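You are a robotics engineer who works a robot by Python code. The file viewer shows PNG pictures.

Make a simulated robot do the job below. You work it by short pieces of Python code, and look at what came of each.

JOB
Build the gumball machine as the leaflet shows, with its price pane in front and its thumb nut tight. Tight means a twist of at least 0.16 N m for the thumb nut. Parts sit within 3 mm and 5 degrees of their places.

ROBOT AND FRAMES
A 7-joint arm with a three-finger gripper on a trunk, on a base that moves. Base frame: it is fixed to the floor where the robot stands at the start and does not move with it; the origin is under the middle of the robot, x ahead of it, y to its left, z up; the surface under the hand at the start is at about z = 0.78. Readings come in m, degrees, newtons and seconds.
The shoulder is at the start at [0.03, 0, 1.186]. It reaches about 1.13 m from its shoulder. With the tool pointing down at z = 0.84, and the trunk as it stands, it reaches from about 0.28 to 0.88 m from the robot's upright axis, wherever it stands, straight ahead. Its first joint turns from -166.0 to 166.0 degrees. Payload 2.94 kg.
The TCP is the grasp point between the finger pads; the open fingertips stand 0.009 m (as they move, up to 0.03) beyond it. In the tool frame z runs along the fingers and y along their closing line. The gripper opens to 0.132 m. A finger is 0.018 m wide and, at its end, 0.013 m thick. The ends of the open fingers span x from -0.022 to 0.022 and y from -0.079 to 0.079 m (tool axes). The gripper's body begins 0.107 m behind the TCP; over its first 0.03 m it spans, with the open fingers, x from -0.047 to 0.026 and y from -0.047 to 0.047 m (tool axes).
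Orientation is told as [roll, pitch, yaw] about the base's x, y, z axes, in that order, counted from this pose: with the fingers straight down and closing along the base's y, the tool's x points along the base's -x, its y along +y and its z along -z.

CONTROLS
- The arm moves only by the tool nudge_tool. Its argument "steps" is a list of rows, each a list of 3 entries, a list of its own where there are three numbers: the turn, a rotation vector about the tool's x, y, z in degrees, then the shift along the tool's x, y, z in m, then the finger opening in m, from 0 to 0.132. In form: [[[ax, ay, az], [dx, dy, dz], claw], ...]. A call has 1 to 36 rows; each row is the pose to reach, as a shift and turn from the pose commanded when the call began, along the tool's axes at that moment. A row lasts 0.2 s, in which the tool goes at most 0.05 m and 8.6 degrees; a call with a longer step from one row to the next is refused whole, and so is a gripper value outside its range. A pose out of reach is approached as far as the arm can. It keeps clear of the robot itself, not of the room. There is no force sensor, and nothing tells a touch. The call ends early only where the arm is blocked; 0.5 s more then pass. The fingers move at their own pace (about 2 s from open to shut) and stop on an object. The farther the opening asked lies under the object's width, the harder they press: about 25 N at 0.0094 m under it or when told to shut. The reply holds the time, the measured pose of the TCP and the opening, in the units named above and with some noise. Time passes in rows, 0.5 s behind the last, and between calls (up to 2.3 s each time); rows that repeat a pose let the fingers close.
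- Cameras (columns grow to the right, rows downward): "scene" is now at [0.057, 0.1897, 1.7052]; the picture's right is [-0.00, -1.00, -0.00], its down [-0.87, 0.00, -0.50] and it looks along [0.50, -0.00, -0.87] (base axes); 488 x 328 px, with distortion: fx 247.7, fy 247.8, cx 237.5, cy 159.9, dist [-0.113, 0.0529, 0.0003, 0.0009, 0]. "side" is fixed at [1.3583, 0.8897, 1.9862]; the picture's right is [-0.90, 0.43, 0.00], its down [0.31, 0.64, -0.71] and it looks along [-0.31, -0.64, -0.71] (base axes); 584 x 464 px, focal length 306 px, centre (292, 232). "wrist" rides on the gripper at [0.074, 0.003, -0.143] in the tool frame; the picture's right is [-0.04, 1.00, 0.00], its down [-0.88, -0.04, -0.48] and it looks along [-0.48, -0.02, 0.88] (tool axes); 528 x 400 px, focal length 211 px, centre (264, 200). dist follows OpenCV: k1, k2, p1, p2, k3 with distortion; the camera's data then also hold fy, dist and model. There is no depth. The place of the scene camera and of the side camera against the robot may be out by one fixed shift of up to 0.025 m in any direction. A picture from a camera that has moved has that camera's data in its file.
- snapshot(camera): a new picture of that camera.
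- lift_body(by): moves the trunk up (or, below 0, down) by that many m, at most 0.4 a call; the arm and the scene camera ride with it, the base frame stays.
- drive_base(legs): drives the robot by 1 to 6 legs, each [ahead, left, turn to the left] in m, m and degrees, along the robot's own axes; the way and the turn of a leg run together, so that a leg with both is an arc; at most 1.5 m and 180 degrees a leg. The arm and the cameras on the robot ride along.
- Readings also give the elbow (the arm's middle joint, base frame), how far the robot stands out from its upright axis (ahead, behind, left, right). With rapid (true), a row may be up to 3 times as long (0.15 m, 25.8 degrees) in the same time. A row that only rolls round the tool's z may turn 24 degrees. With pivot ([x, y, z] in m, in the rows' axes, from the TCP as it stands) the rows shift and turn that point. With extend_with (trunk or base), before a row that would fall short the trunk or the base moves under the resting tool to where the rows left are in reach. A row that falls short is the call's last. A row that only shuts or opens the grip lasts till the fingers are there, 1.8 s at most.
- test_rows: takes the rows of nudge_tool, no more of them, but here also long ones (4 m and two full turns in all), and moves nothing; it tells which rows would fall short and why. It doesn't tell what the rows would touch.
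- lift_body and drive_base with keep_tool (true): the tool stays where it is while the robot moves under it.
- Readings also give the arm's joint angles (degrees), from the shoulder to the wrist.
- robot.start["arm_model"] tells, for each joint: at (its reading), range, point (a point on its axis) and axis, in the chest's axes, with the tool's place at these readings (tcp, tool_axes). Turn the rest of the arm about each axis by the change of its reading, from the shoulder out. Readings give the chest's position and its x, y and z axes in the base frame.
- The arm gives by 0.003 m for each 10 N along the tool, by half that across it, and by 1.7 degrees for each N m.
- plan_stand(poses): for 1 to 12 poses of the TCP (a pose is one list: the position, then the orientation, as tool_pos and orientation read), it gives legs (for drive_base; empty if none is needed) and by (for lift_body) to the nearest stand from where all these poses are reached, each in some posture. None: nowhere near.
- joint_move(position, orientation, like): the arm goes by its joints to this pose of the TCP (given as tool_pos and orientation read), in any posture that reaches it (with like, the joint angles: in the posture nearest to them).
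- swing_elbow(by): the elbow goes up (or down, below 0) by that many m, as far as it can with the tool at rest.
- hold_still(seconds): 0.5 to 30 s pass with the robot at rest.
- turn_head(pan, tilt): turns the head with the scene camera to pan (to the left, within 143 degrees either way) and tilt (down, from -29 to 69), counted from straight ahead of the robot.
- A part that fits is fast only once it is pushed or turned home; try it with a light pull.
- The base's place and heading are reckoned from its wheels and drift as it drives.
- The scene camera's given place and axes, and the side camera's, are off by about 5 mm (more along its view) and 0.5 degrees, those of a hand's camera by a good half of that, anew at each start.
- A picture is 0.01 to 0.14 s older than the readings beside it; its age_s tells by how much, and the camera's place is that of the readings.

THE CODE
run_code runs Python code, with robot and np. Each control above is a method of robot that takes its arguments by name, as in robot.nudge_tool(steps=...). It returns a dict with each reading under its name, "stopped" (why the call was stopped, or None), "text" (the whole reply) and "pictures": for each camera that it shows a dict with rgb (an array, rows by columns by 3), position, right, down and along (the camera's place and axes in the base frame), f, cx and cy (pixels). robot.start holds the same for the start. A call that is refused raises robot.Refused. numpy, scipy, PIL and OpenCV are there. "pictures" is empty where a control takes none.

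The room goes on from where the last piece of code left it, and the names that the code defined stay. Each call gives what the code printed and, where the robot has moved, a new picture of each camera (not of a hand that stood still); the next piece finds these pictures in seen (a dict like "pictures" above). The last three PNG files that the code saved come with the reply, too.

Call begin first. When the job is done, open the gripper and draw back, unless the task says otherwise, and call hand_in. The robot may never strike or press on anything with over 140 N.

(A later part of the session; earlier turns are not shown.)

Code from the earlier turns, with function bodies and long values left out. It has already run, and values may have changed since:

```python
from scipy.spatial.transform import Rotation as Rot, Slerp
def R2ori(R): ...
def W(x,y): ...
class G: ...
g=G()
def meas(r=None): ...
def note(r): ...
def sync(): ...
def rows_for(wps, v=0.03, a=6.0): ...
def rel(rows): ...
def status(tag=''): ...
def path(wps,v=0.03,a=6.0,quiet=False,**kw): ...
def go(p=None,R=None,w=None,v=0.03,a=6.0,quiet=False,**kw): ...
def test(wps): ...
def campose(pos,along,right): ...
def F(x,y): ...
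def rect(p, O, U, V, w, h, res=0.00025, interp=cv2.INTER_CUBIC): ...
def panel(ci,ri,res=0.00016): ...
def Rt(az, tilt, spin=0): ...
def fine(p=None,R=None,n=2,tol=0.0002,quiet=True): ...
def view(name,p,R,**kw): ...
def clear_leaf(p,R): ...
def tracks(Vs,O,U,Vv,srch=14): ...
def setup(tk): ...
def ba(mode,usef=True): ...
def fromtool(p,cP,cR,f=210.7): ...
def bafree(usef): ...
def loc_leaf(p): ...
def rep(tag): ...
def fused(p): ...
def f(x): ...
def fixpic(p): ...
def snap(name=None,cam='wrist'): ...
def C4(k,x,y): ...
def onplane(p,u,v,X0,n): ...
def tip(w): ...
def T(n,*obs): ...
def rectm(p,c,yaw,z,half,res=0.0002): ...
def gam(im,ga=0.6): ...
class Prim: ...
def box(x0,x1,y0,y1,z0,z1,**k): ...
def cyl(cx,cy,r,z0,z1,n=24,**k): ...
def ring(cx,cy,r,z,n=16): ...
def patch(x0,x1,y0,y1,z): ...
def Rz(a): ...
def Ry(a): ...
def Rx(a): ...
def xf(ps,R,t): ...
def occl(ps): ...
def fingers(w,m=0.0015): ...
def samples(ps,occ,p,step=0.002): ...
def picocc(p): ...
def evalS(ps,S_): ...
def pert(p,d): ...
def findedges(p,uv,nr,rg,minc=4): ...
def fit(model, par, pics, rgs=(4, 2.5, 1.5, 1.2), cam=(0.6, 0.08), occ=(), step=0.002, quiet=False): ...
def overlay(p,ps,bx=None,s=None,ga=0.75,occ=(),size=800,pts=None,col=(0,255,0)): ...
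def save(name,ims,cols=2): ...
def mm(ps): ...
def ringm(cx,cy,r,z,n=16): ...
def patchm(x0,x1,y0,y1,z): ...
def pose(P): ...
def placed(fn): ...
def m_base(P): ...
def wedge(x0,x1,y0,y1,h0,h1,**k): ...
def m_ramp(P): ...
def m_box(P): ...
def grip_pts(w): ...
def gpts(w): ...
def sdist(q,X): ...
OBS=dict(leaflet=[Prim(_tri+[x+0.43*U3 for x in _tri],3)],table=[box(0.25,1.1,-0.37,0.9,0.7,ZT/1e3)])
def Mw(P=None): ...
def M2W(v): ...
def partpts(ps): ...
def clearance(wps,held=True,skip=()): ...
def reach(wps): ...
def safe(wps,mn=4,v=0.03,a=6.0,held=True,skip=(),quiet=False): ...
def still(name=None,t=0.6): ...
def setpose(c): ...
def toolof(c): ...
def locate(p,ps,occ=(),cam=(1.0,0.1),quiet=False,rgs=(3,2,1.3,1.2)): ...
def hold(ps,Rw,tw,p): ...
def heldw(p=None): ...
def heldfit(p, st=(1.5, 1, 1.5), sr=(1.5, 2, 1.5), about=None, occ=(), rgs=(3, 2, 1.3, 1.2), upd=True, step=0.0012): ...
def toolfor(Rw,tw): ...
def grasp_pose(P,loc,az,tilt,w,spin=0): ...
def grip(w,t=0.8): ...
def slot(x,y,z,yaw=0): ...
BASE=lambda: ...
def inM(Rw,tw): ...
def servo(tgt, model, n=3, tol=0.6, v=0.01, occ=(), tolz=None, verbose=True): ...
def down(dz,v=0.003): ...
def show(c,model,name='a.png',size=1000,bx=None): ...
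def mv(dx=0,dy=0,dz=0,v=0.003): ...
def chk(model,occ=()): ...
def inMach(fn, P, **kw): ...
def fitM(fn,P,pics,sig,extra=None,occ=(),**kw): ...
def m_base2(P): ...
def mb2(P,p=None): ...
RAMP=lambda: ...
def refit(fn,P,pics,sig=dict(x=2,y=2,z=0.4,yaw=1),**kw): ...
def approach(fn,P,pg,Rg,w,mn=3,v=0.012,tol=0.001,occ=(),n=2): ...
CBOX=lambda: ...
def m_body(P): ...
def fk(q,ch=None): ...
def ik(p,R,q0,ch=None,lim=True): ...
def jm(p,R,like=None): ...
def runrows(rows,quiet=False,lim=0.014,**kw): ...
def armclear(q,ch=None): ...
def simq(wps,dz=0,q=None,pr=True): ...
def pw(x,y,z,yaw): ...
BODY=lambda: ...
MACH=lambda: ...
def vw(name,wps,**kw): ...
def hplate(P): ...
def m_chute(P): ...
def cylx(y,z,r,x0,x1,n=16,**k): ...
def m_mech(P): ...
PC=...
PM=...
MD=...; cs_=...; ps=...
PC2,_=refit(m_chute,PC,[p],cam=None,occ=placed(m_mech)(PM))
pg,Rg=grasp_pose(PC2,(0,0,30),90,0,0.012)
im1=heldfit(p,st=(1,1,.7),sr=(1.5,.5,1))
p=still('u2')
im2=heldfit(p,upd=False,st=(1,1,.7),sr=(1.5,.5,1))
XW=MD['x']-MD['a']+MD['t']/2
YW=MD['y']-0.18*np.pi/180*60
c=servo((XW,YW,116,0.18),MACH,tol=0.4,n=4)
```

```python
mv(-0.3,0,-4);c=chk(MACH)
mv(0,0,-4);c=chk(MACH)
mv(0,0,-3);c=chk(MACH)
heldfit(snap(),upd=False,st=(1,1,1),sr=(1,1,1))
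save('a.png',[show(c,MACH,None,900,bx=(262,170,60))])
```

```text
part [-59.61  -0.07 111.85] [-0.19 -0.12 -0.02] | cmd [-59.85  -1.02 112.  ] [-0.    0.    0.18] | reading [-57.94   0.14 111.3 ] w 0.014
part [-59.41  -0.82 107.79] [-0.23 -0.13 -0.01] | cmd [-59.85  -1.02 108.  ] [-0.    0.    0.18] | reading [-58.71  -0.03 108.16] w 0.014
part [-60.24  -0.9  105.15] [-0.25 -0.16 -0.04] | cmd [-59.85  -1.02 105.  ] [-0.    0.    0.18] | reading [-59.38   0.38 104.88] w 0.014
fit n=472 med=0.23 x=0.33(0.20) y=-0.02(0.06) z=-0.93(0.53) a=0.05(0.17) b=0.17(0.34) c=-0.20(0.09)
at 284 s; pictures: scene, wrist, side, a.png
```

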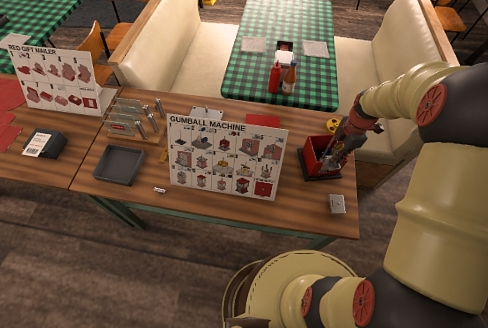

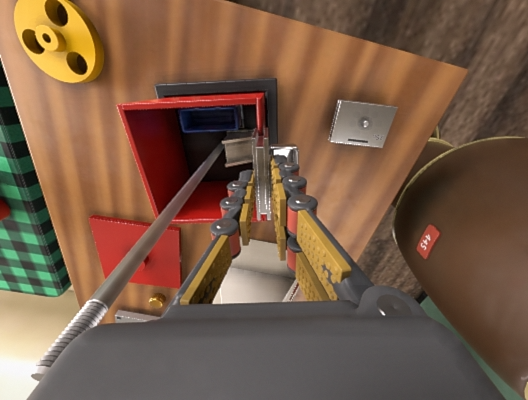

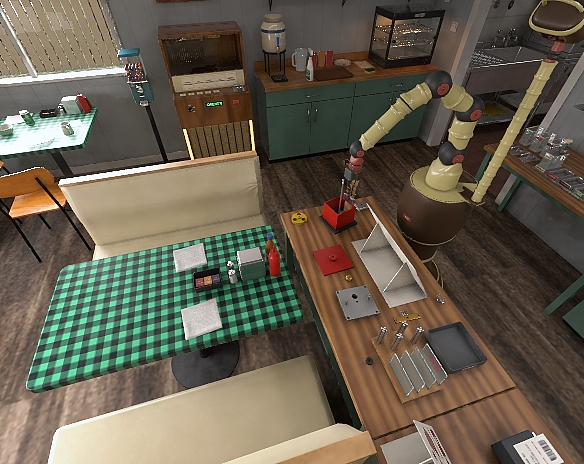

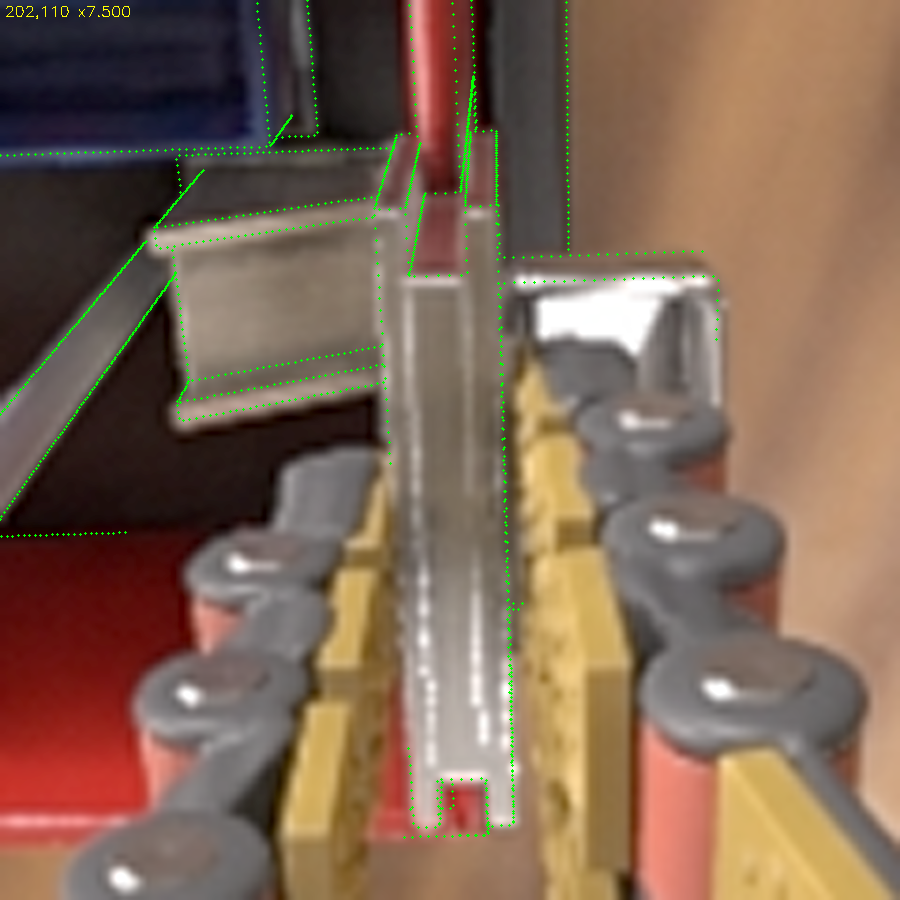

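```python
def slide(x,y,zs,yaw,model,gain=0.6,maxlag=3.5,v=0.004,occ=()):
    for z in zs:
        pm,_=inM(*heldw(g.c));pcm,_=inM(*heldw())
        d=np.array([x-pm[0],y-pm[1]])*gain
        mv(d[0],d[1],z-pcm[2],v=v);c=chk(model,occ)
        if inM(*heldw(c))[0][2]-z>maxlag: print('lagging');break
    return c
print(clearance([slot(XW,YW,13,0.18)]))
c=slide(XW,YW,[92,78,62,46,30,18,13],0.18,MACH)
heldfit(snap(),upd=False,st=(1,1,1),sr=(1,1,1))
save('a.png',[show(c,MACH,None,900,bx=(262,170,70))])
```

```text
{'H-table': np.float64(25.3), 'rod': np.float64(11.0), 'H-base': np.float64(6.0), 'ramp': np.float64(3.5), 'H-ramp': np.float64(4.1), 'cbox': np.float64(16.9), 'H-cbox': np.float64(25.0), 'body': np.float64(6.1), 'H-body': np.float64(0.2)}
part [-59.27  -0.09  91.2 ] [0.08 0.19 0.03] | cmd [-59.44  -1.1   92.  ] [-0.    0.    0.18] | reading [-59.28   1.25  91.9 ] w 0.014
part [-60.17  -1.57  77.26] [0.13 0.07 0.03] | cmd [-59.61  -1.66  78.  ] [-0.    0.    0.18] | reading [-59.8   -0.6   77.11] w 0.014
part [-59.98  -1.06  61.68] [-0.04  0.17  0.22] | cmd [-59.24  -1.33  62.  ] [-0.    0.    0.18] | reading [-60.06   0.74  61.47] w 0.014
part [-59.99  -1.59  45.9 ] [-0.01  0.19  0.22] | cmd [-58.98  -1.31  46.  ] [-0.    0.    0.18] | reading [-60.05  -0.04  45.37] w 0.014
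part [-59.67  -1.09  28.99] [0.04 0.23 0.15] | cmd [-58.72  -0.97  30.  ] [-0.    0.    0.18] | reading [-59.19   0.96  28.52] w 0.014
part [-59.74  -1.09  17.01] [0.07 0.29 0.15] | cmd [-58.65  -0.93  18.  ] [-0.    0.    0.18] | reading [-59.56   0.83  16.43] w 0.014
part [-59.65  -1.11  15.75] [0.03 0.34 0.16] | cmd [-58.53  -0.89  13.  ] [-0.    0.    0.18] | reading [-59.47   0.14  15.29] w 0.014
fit n=426 med=0.25 x=-0.06(0.25) y=0.02(0.06) z=-0.41(0.56) a=0.12(0.19) b=0.66(0.42) c=-0.23(0.10)
at 296 s; pictures: scene, wrist, side, a.png
```

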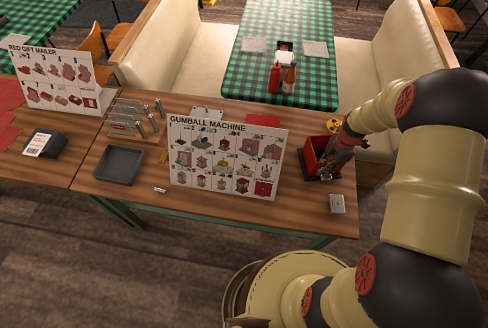

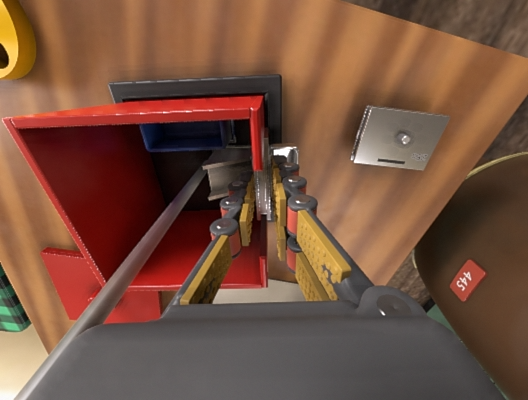

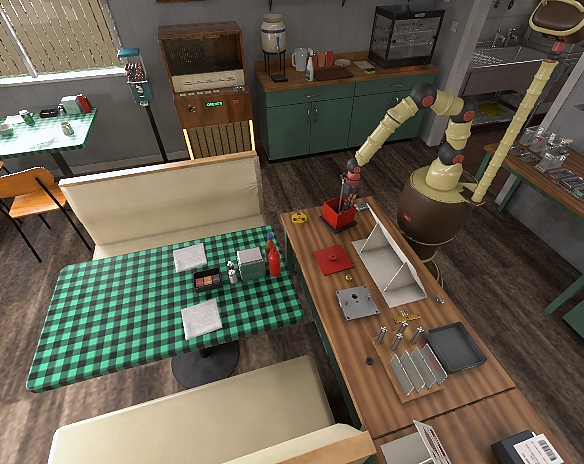

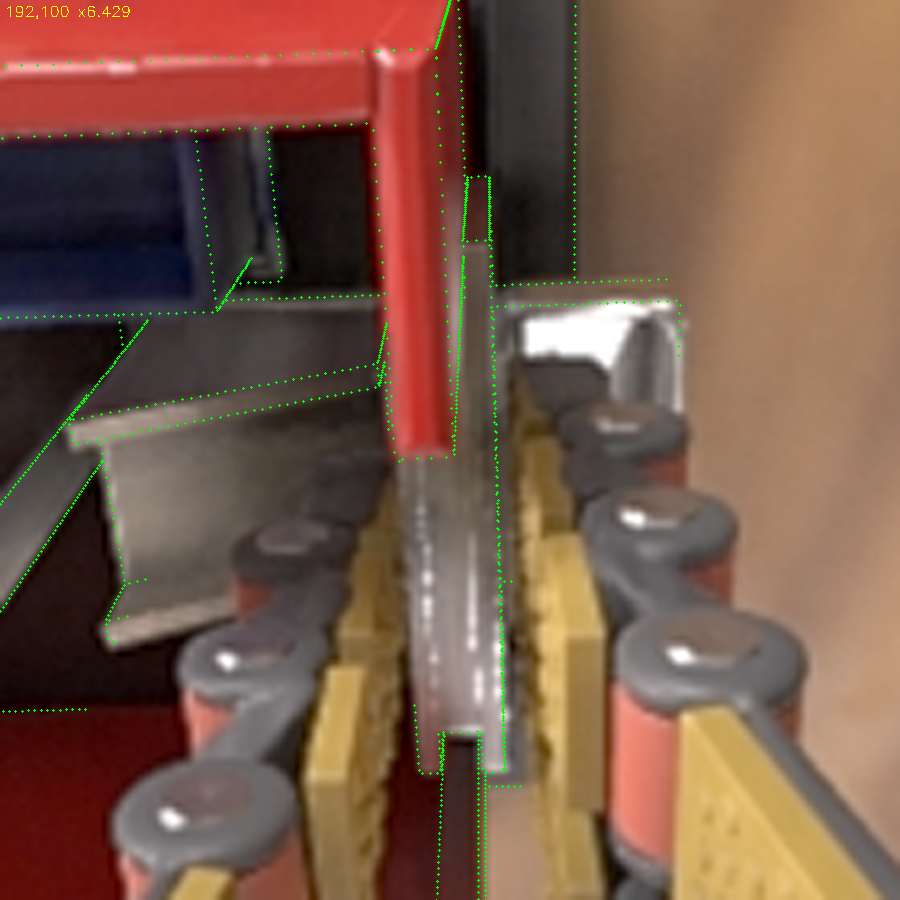

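```python
mv(0,0,-2.5);c=chk(MACH)
mv(-0.8,0,4.5)
grip(0.023,0.5);g.held=None
MC=dict(PC,x=XW,y=YW,z=15.5,yaw=0.18)
CHUTE=lambda: inMach(m_chute,MC)(MC)
MD['s']=12.5
MACH=lambda: BASE()+RAMP()+CBOX()+BODY()+CHUTE()
OBS['chute']=CHUTE()
go(g.pc+[0,0,0.085],v=0.01)
p=still('u3');c=locate(p,MACH());show(c,MACH)
```

```text
part [-59.58  -1.13  15.7 ] [0.04 0.38 0.08] | cmd [-58.53  -0.89  10.5 ] [-0.    0.    0.18] | reading [-59.39   0.09  15.29] w 0.014
width 0.0232
 pos [ 0.5097 -0.1628  0.9513] ori [-0.7, -0.1, 95.8] w 0.0232 err mm [-0.6  1.9 -1.2] deg [ 0.1  0.3 -0.3] q [19.1, 1.5, 47.1, 91.2, 0.8, 39.4, -115.5] stopped: None
fit n=1868 med=0.31 
 located: vs reading [-0.14 -1.44 -0.49] vs cmd [-0.66 -0.   -1.11] [ 0.02  0.09 -0.06]
at 302 s; pictures: scene, wrist, side, a.png
```

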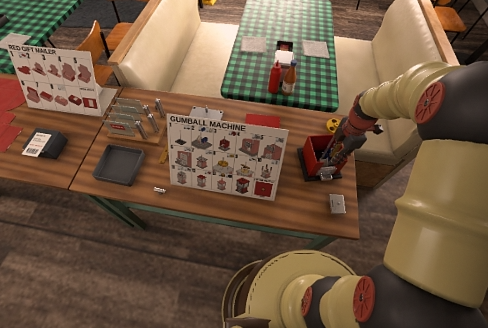

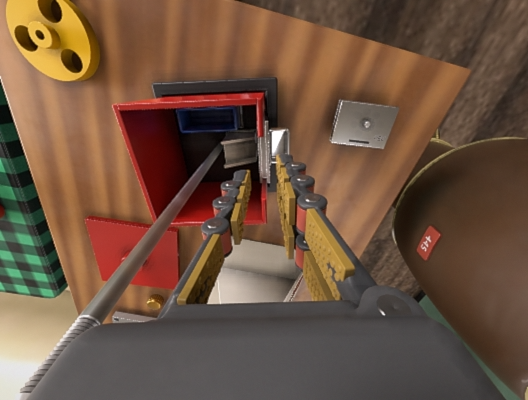

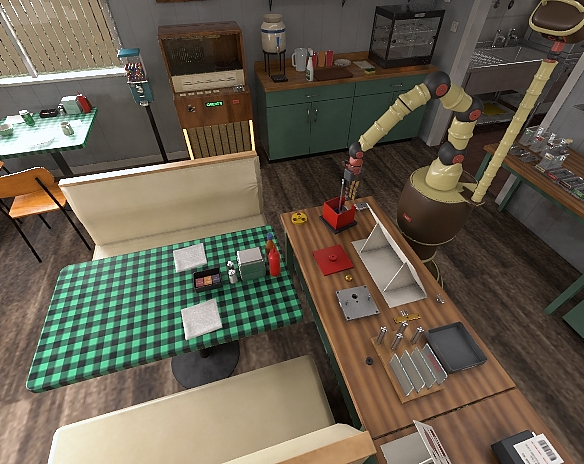

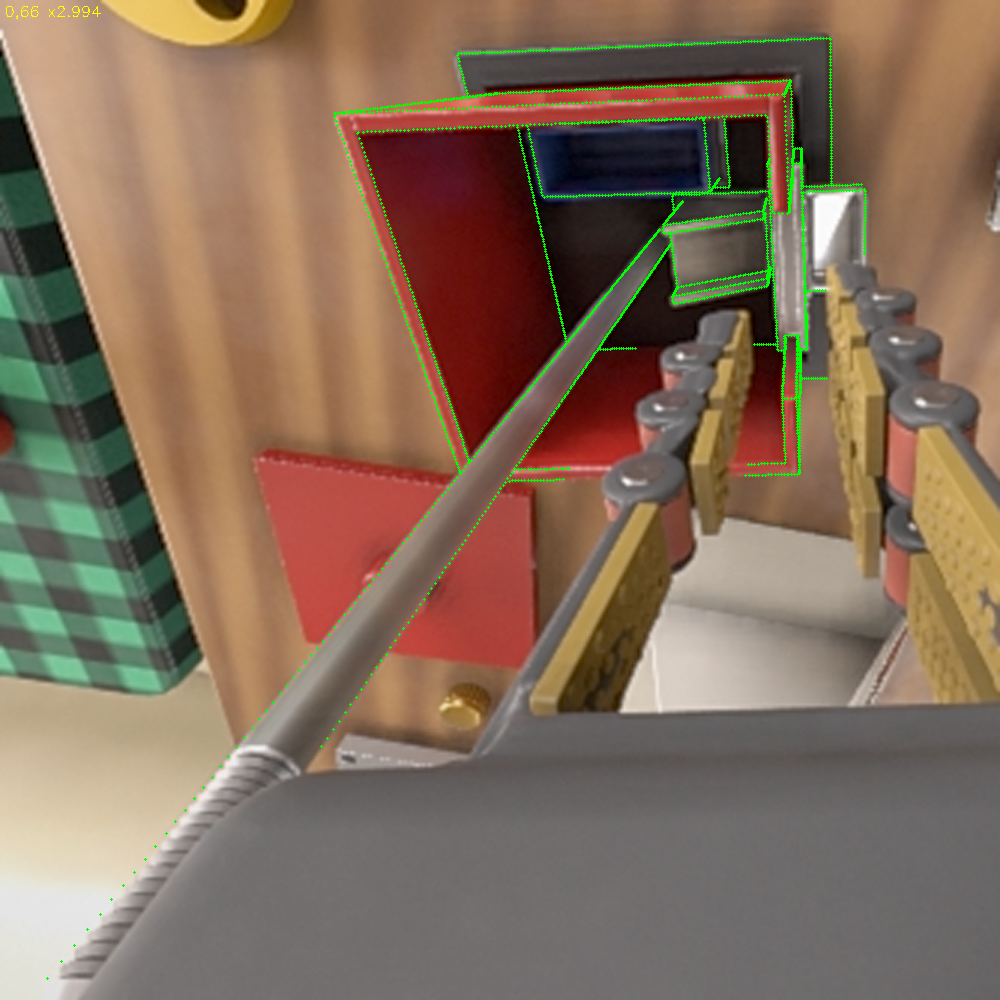

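```python
def branches(p,R,dz=0):
    ch=np.array(g.last['chest position'])+[0,0,dz];az=-np.degrees(np.arctan2(p[1],p[0]));out=[]
    for q5 in(-120,-40,40,120):
        for q6 in(-50,50):
            for q7 in(-130,0,130):
                q,e=ik(np.array(p),R,[az,10,40,95,q5,q6,q7],ch)
                if e<0.5 and not any(np.abs(q[4:]-o[4:]).max()<25 for o in out): out.append(q)
    for q in out: print('  ',q.round(0),armclear(q,ch))
    return out
def gp_local(Rw,tw,loc,Rl,w):
    Rg=Rw@Rl;return tw+Rw@(np.array(loc,float)*1e-3)-Rg[:,2]*tip(w),Rg
for tl,sp in((45,180),(45,0)):
    Rl=Rt(0,tl,sp);print(tl,sp)
    pg,Rg=gp_local(*pose(PM),(4,0,38),Rl,0.074);print('pick',pg,R2ori(Rg));branches(pg,Rg)
    pp,Rp=gp_local(Mw()[0],M2W((XW,YW,100)),(4,0,38),Rl,0.074);print('place',pp,R2ori(Rp));branches(pp,Rp)
```

```text
45 180
pick [ 0.3839 -0.1656  0.8167] [  0.     -45.     -93.0426]
   [  -4.   43.   14.  129.  -89.   45. -172.] (250, 113)
   [ -4.  14.  59. 101. -78.  46. 172.] (254, 113)
   [ -4.  31.  34. 117.  95. -45.   2.] (253, 113)
place [ 0.4966 -0.1671  0.9518] [  -0.       45.     -174.5188]
   [  34.  -11.   58.  113.  -60.  -31. -154.] (273, 236)
   [  34.  -44.   95.   91.  -91.  -27. -119.] (273, 235)
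   [ 34. -44.  95.  91.  89.  27.  61.] (273, 235)
   [ 34. -11.  57. 113. 121.  31.  25.] (273, 236)
45 0
pick [ 0.3839 -0.1656  0.8167] [ 0.     45.     86.9574]
   [ -4.  14.  59. 101. -77.  46.  -8.] (254, 113)
   [  -4.   43.   14.  129.   91.  -45. -172.] (250, 113)
   [ -4.  14.  59. 101. 102. -46. 172.] (254, 113)
place [ 0.4966 -0.1671  0.9518] [ -0.     -45.       5.4812]
   [ 34.  -3.  47. 119. -54. -33.  19.] (273, 237)
   [ 34. -32.  82.  98. -78. -27.  47.] (273, 236)
   [  34.  -34.   85.   96.   99.   27. -130.] (273, 236)
   [  34.   -8.   54.  115.  122.   32. -157.] (273, 236)
at 302 s; pictures: none, as the robot has not moved
```

```python
def jclear(q0,q1):
    out={};hp=partpts(xf(g.held['ps'],g.held['R'],g.held['t'])) if g.held else np.zeros((0,3));zmin=9
    for s in np.linspace(0,1,25):
        p,R,_=fk(np.array(q0)*(1-s)+np.array(q1)*s);X=np.vstack([gpts(g.last['width']),hp])@R.T+p;zmin=min(zmin,X[:,2].min())
        for k,ps in OBS.items(): out[k]=min(out.get(k,9),min(sdist(q,X).min() for q in ps))
    return {k:round(v*1000) for k,v in out.items() if v<0.1},round(zmin,3)
def jgo(p,R,seed,mn=0.04):
    q0=np.array(g.last['joint angles']);s=q0.copy();s[4:]=seed;s[0]=-np.degrees(np.arctan2(p[1],p[0]))
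    q,e=ik(np.array(p,float),R,s);c,z=jclear(q0,q);print('jgo',q.round(0),round(e,2),c,z)
    assert e<1 and (not c or min(c.values())>mn*1000)
    jm(p,R,q)
Rl=Rt(0,45,180)
pg,Rg=gp_local(*pose(PM),(4,0,38),Rl,0.074)
sync()
safe([(g.pc+[-0.02,0,0.06],None),([0.42,-0.16,1.17],None,0.095)],v=0.04)
jgo([0.40,-0.15,1.18],Rg,(95,-50,0))
wps=[(pg+[-0.01,0.02,0.10],Rg),(pg+[0,0.012,0.04],Rg)]
simq(wps+[(pg,Rg)]);print(clearance(wps+[(pg,Rg)]))
```

```text
clear {'rod': np.float64(9.7), 'body': np.float64(23.8)} every row is in reach
 pos [ 0.4232 -0.1554  1.1675] ori [-0.6, -0.1, 95.7] w 0.0949 err mm [ 3.2  4.6 -2.5] deg [-0.1  0.1 -0.1] q [22.1, -18.7, 34.7, 100.5, 0.4, 62.9, -118.0] stopped: None
jgo [ -6. -17.  32. 113. 132. -70. -56.] 0.0 {'leaflet': 45, 'rod': 73} 1.135
jm pos [ 0.3995 -0.1501  1.1792] ori [-0.2, -44.9, -93.0] w 0.0949 err mm [-0.5 -0.1 -0.8] deg [ 0.1  0.1 -0.1] q [-5.6, -27.3, 51.2, 103.4, 132.1, -69.8, -56.8] stopped: None
[ -7.  11.  47. 114. 108. -47. -12.] [278. 174.  -0.]
[ -5.  24.  43. 111. 100. -45.  -3.] [263. 135.  -0.]
[ -3.  31.  42. 109.  94. -45.   3.] [253. 113.  -0.]
{'leaflet': np.float64(19.2), 'table': np.float64(2.2), 'plates': np.float64(9.6), 'chute': np.float64(18.5)}
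at 310 s; pictures: scene, wrist, side
```

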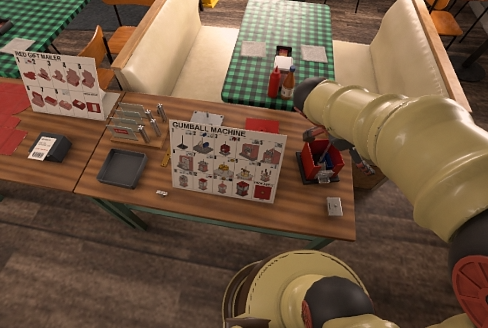

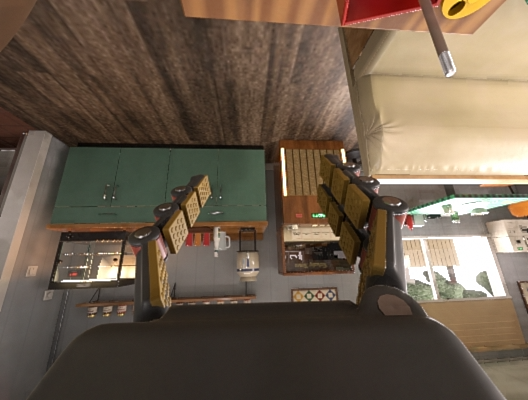

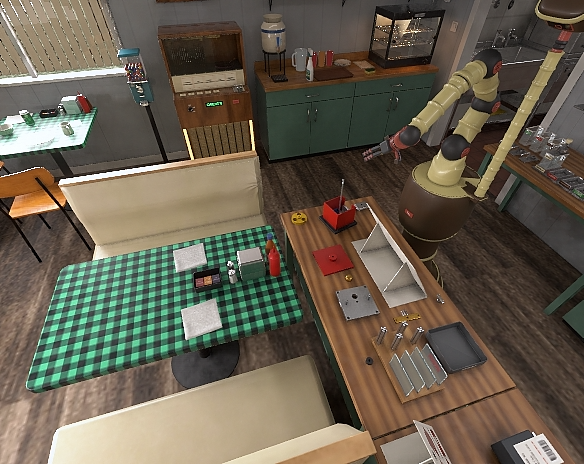

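```python
pg,Rg=gp_local(*pose(PM),(1,0,39),Rl,0.074)
safe([(pg+[-0.01,0.02,0.10],Rg),(pg+[0,0.012,0.03],Rg)],v=0.035)
p=still('n0')
PM2,_=refit(m_mech,PM,[p],cam=None,sig=dict(x=1.5,y=1.5,z=0.5,yaw=1))
save('a.png',[overlay(p,placed(m_mech)(PM2),ga=1)])
```

```text
clear {'leaflet': np.float64(25.6), 'plates': np.float64(13.4), 'chute': np.float64(19.2)} every row is in reach
 pos [ 0.3836 -0.1536  0.8495] ori [0.2, -45.4, -93.0] w 0.0949 err mm [-0.3 -1.  -0.2] deg [-0.4 -0.1  0.2] q [-5.5, -2.7, 74.1, 93.7, 111.6, -49.2, -19.2] stopped: None
fit n=259 med=0.27 x=380.86(0.21) y=-222.88(0.45) z=800.77(0.24) yaw=87.47(0.32)
at 313 s; pictures: scene, wrist, side, a.png
```

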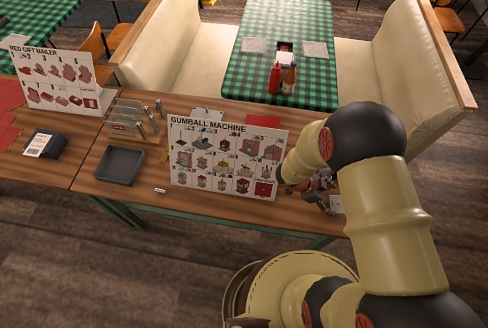

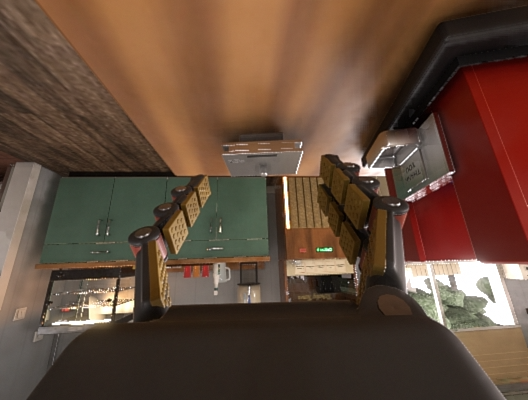

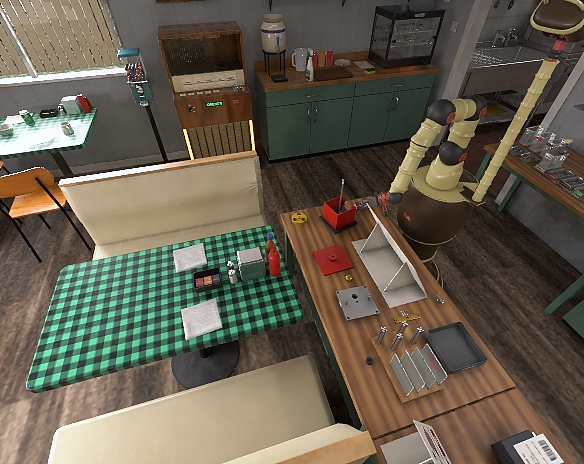

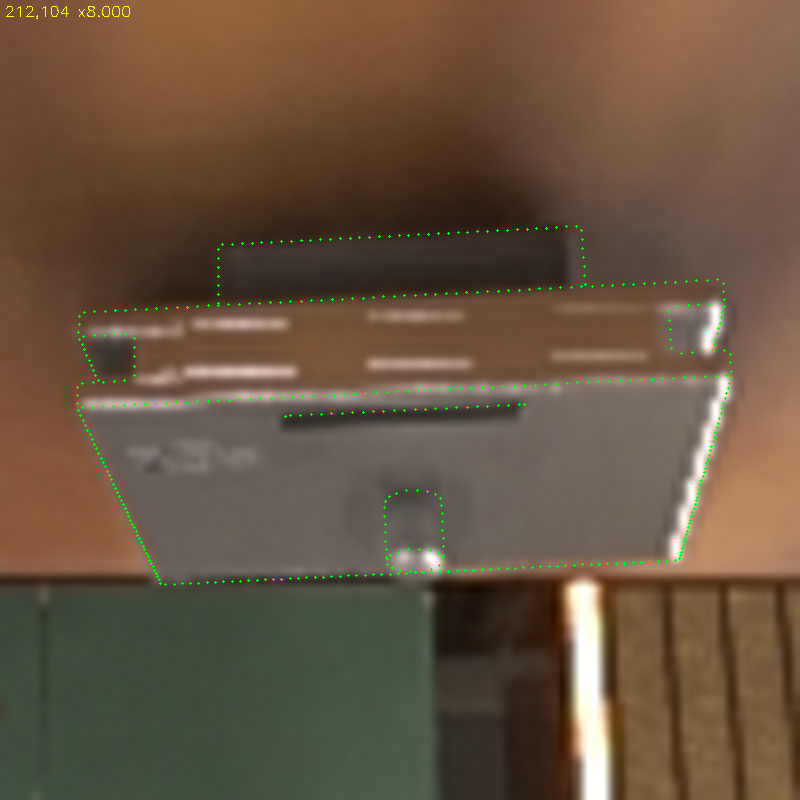

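```python
setpose(p)
PM2['yaw']=87.1
pg,Rg=gp_local(*pose(PM2),(1,0,39),Rl,0.074)
del OBS['plates']
c=approach(m_mech,PM2,pg,Rg,0.09,mn=2,v=0.008)
grip(0.062,1.0)
p=snap('n1');hold(mm(m_mech(PM2)),*pose(PM2),dict(c,width=p['width']))
im1=heldfit(p,st=(1,1,1),sr=(1,1,1))
go(g.pc+[0,0,0.04],v=0.008)
p=still('n2');im2=heldfit(p,upd=False,st=(1,1,1),sr=(1,1,1))
save('a.png',[im1,im2])
print(g.held['t']*1000,Rot.from_matrix(Rl@g.held['R']).as_rotvec(degrees=True))
```

```text
grasp err [ 2.4  1.  -0.4] reading [ 1.6  0.1 -0.9]
 grasp err [-0.9 -0.7 -0.4] reading [-1.6 -1.  -0.2]
width 0.0738
fit n=377 med=0.26 x=-0.75(0.20) y=-1.38(0.15) z=1.67(0.45) a=0.71(0.30) b=-0.31(0.20) c=0.31(0.19)
 pos [ 0.3821 -0.1653  0.8608] ori [-0.2, -44.8, -92.9] w 0.0738 err mm [-1.7 -0.9  1.5] deg [ 0.2  0.1 -0.1] q [-3.7, -3.5, 72.2, 96.0, 110.8, -48.4, -20.4] stopped: None
fit n=374 med=0.27 x=-0.12(0.18) y=-0.01(0.16) z=0.12(0.42) a=0.04(0.31) b=0.14(0.20) c=0.03(0.19)
[-29.0852  -0.9971  55.0915] [0.6367 0.4619 0.2424]
at 321 s; pictures: scene, wrist, side, a.png
```

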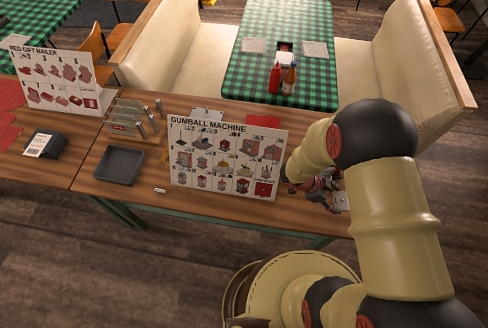

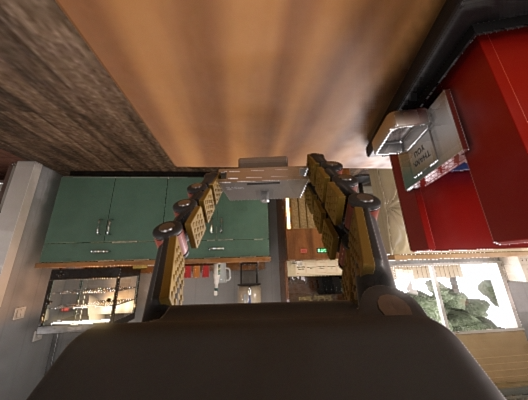

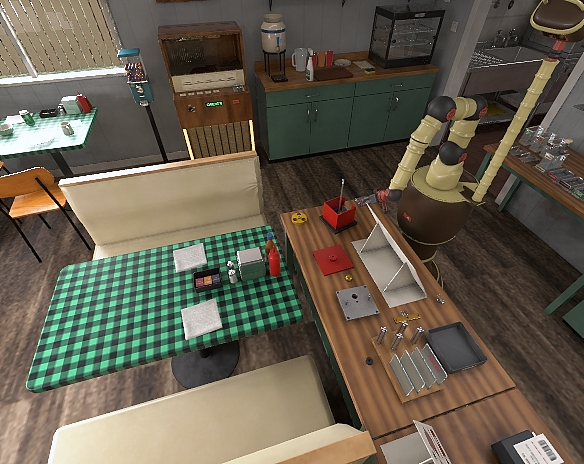

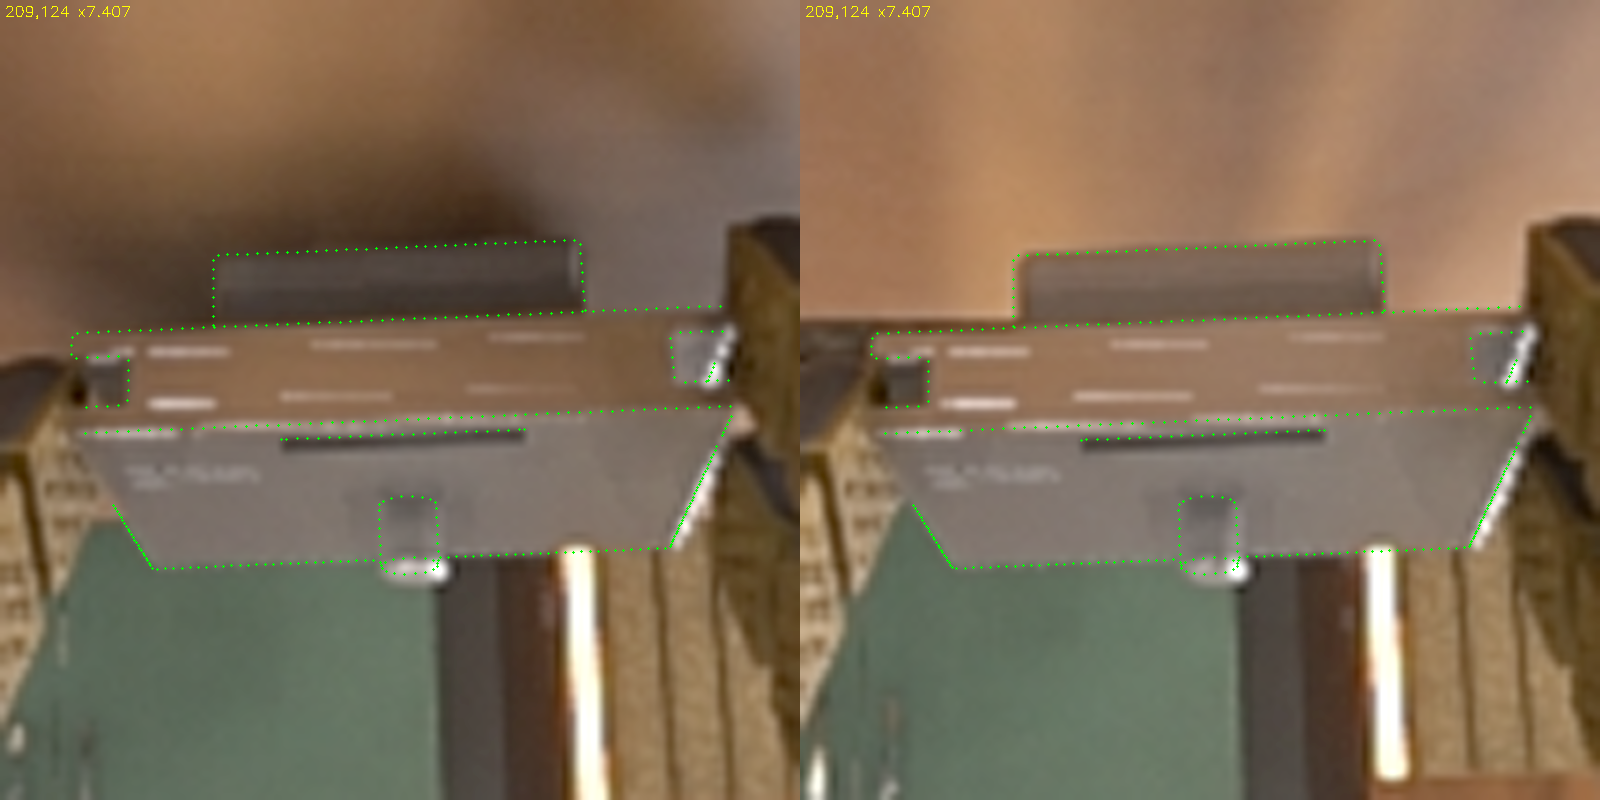

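```python
# pads centre and square the plate
g.held['R']=Rot.from_rotvec([0,Rot.from_matrix(g.held['R']@Rl).as_rotvec()[1],0]).as_matrix()@Rl.T;g.held['t'][1]=0
sync()
safe([(g.pc+[-0.01,0.01,0.1],None),([0.39,-0.16,1.18],None)],v=0.035)
ph,Rh=slot(XW,YW,135,0.18)
jgo([0.43,-0.19,1.18],Rh,(80,35,70),mn=0.03)
wps=[(ph+[-0.02,0,0.03],Rh),(ph,Rh)]
simq(wps+[slot(XW,YW,78,0.18)]);print(clearance(wps+[slot(XW,YW,78,0.18)]))
p=still('n3');save('a.png',[heldfit(p,upd=False,st=(1,.5,1),sr=(.5,1,.5))])
```

```text
clear {} every row is in reach
 pos [ 0.3911 -0.1585  1.1759] ori [-0.2, -44.7, -92.9] w 0.0738 err mm [ 1.1  1.5 -4.1] deg [ 0.1 -0.   0. ] q [-4.3, -24.8, 41.4, 109.4, 132.0, -69.8, -58.7] stopped: None
jgo [ 45. -30.  35. 123.  63.  38.  83.] 0.0 {'rod': 70} 1.121
Traceback (most recent call last):
  File "code64", line 7, in <module>
    jgo([0.43,-0.19,1.18],Rh,(80,35,70),mn=0.03)
    ~~~^^^^^^^^^^^^^^^^^^^^^^^^^^^^^^^^^^^^^^^^^
  File "code61", line 12, in jgo
    jm(p,R,q)
    ~~^^^^^^^
  File "code41", line 18, in jm
    r=note(robot.joint_move(**kw));g.pc,g.Rc=np.array(p,float),R;status('jm');sync()
           ~~~~~~~~~~~~~~~~^^^^^^
Refused: it found no way there; nothing moved
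at 323 s; pictures: scene, wrist, side
```

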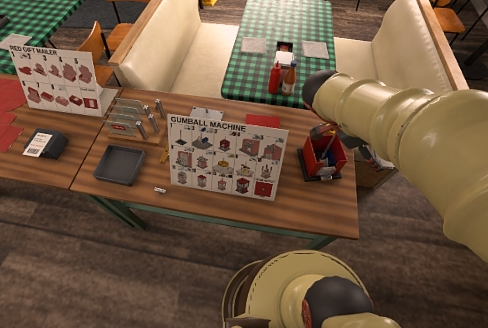

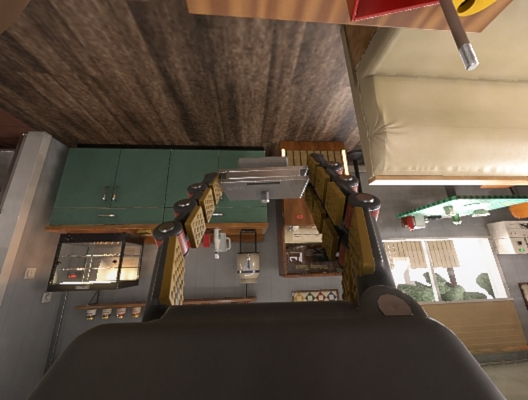

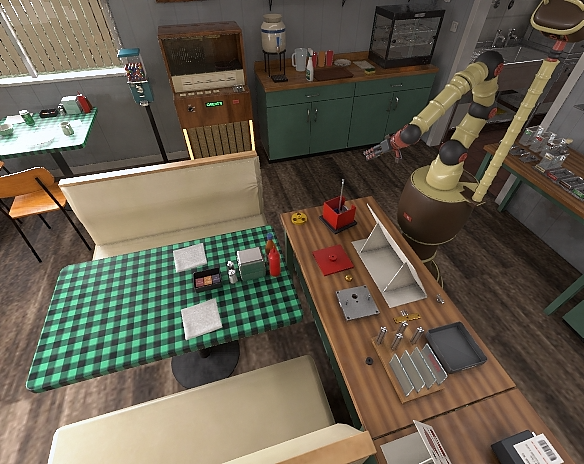

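```python
def jvia(p,R,seed,n=3,mn=0.03):
    q0=np.array(g.last['joint angles']);s=q0.copy();s[4:]=seed;s[0]=-np.degrees(np.arctan2(p[1],p[0]))
    q,e=ik(np.array(p,float),R,s);c,z=jclear(q0,q);print('jvia',q.round(0),round(e,2),c,z)
    assert e<1 and (not c or min(c.values())>mn*1000)
    for i in range(1,n):
        qi=q0+(q-q0)*i/n;pi,Ri,_=fk(qi);jm(pi,Ri,qi)
    jm(p,R,q)
jvia([0.47,-0.19,1.19],Rh,(70,35,80))
wps=[([0.45,-0.18,1.1],Rh),(ph+[-0.02,0,0.03],Rh),(ph,Rh)]
simq(wps+[slot(XW,YW,78,0.18)]);print(clearance(wps+[slot(XW,YW,78,0.18)]))
p=still('n3');save('a.png',[heldfit(p,upd=False,st=(1,.5,1),sr=(.5,1,.5))])
```

```text
jvia [ 40. -28.  37. 117.  61.  35.  88.] 0.0 {'rod': 56} 1.131
jm pos [ 0.4986 -0.2332  1.2054] ori [49.4, -14.4, -132.3] w 0.0738 err mm [ 0.  -0.8 -0.5] deg [ 0.2  0.1 -0. ] q [10.6, -30.7, 47.8, 108.9, 108.3, -34.3, -9.6] stopped: None
jm pos [ 0.5341 -0.2359  1.2386] ori [48.9, 27.1, -136.4] w 0.0738 err mm [-0.5  0.1  0.1] deg [-0.2  0.1  0.2] q [25.4, -32.6, 48.0, 110.6, 118.7, 0.6, 5.1] stopped: None
jm pos [ 0.4708 -0.1897  1.1901] ori [-0.1, 45.3, -174.5] w 0.0738 err mm [0.8 0.3 0.1] deg [ 0.1  0.2 -0.1] q [40.2, -12.8, 11.2, 132.8, 68.5, 33.3, 79.5] stopped: None
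[ 41. -19.  34. 128.  87.  31.  57.] [380. 337.  -0.]
[ 36. -14.  46. 123. 111.  30.  34.] [318. 278.  -0.]
[ 34.  -8.  47. 120. 119.  32.  26.] [288. 246.  -0.]
[ 34.   1.  49. 118. 130.  37.  13.] [273. 238.  -0.]
{'body': np.float64(2.4), 'H-body': np.float64(0.4), 'H-chute': np.float64(20.3)}
fit n=363 med=0.25 x=0.33(0.21) y=-0.33(0.14) z=-0.97(0.49) a=-0.08(0.29) b=0.45(0.19) c=0.05(0.18)
at 331 s; pictures: scene, wrist, side, a.png
```

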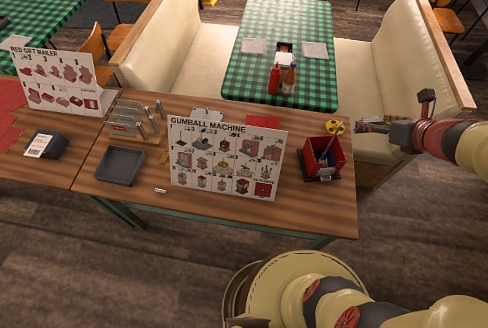

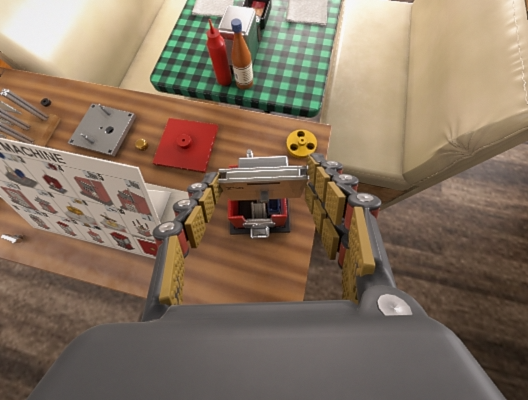

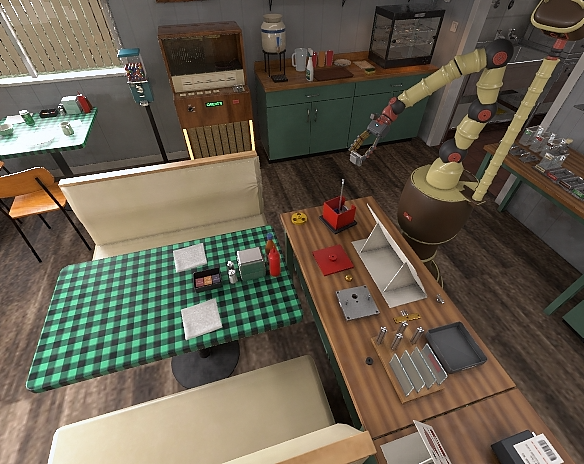

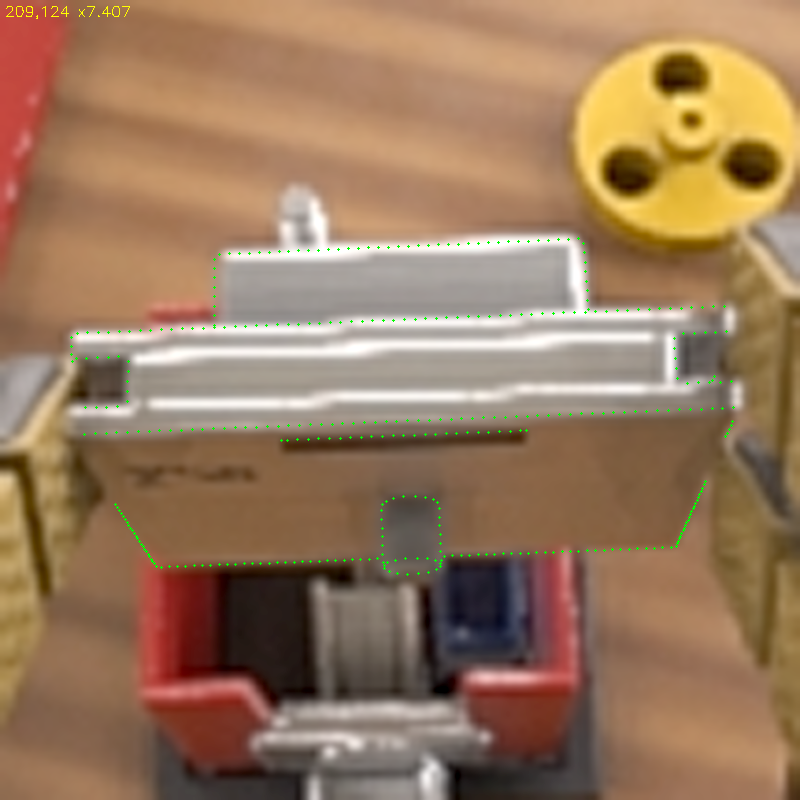

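```python
heldfit(p,st=(1,.5,1),sr=(.5,1,.5))
ph,Rh=slot(XW,YW,125,0.18)
safe([([0.45,-0.18,1.1],Rh),(ph+[-0.02,0,0.03],Rh),(ph,Rh)],v=0.025)
p=still();im=heldfit(p,upd=False,st=(1,.5,1),sr=(.5,1,.5))
c=servo((XW,YW,115.5,0.18),MACH,tol=0.4,n=4)
save('a.png',[show(c,MACH,None,900),show(c,MACH,None,900,bx=(262,180,70))])
```

```text
fit n=363 med=0.25 x=0.33(0.21) y=-0.33(0.14) z=-0.97(0.49) a=-0.08(0.29) b=0.45(0.19) c=0.05(0.18)
clear {'H-body': np.float64(13.0)} every row is in reach
 pos [ 0.4939 -0.1678  0.9758] ori [0.0, 45.1, -174.2] w 0.0738 err mm [ 0.1  0.  -2.1] deg [-0.  -0.1  0. ] q [34.5, -9.2, 50.8, 117.6, 119.2, 31.8, 25.9] stopped: None
fit n=365 med=0.27 x=0.44(0.19) y=-0.05(0.13) z=-0.91(0.46) a=-0.15(0.30) b=0.20(0.19) c=0.00(0.17)
 at [-59.08  -1.3  123.85] [-0.12 -0.2   0.25] | vs reading [-0.4 -0.3  0.4]
 at [-59.2   -1.06 116.68] [-0.08 -0.02  0.27] | vs reading [ 0.2 -0.6  0.6]
 at [-60.46  -1.91 116.42] [-0.07 -0.01  0.28] | vs reading [ 0.5 -0.5  0.6]
 at [-58.81  -0.75 115.11] [-0.1  -0.01  0.28] | vs reading [-0.  -0.7  0.4]
 at [-58.9   -1.27 115.04] [-0.04  0.16 -0.19] | vs reading [-0.3 -0.7 -0.1]
at 341 s; pictures: scene, wrist, side, a.png
```

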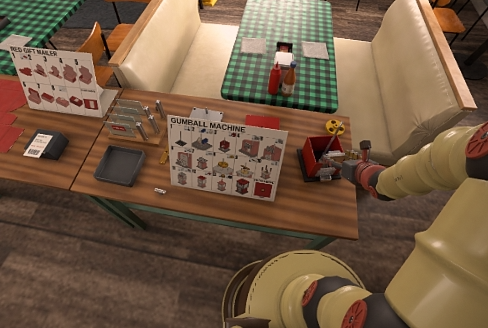

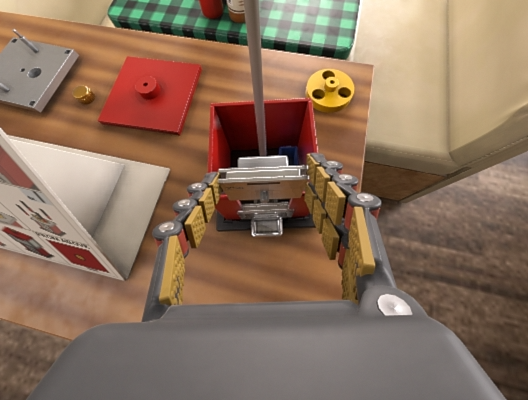

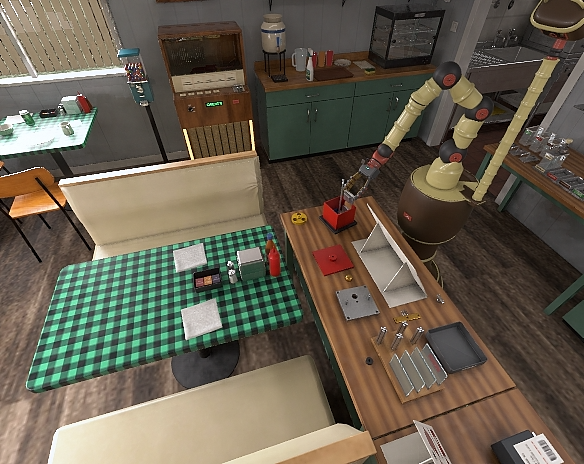

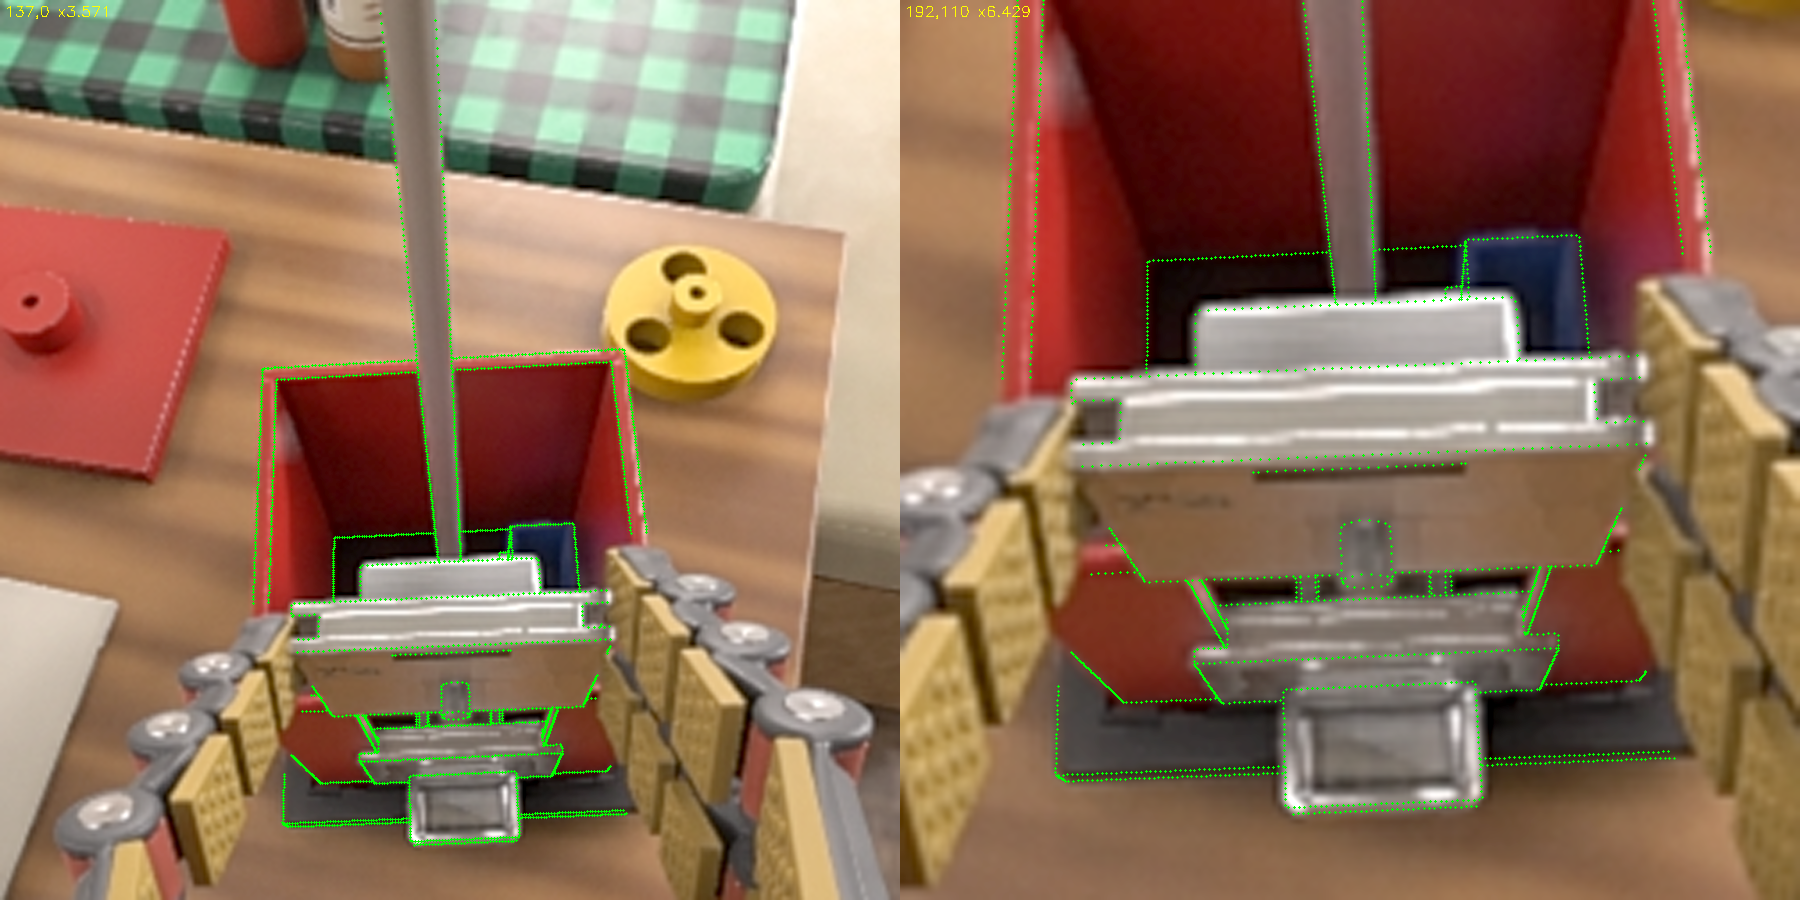

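```python
mv(-0.3,0.1,-4);c=chk(MACH)
mv(0,0,-4);c=chk(MACH)
im=heldfit(snap(),upd=False,st=(1,1,1),sr=(1,1.5,1))
save('a.png',[show(c,MACH,None,900,bx=(262,180,70))])
```

```text
part [-58.59  -1.13 110.91] [-0.03  0.13 -0.27] | cmd [-59.85  -0.92 111.5 ] [0.   0.   0.18] | reading [-59.34  -0.34 109.86] w 0.0738
part [-59.23  -1.22 107.17] [ 0.05  0.24 -0.21] | cmd [-59.85  -0.92 107.5 ] [0.   0.   0.18] | reading [-60.01  -1.26 106.17] w 0.0738
fit n=367 med=0.21 x=0.58(0.18) y=-0.02(0.15) z=-1.28(0.44) a=-0.01(0.31) b=0.12(0.18) c=0.02(0.18)
at 343 s; pictures: scene, wrist, side, a.png
```

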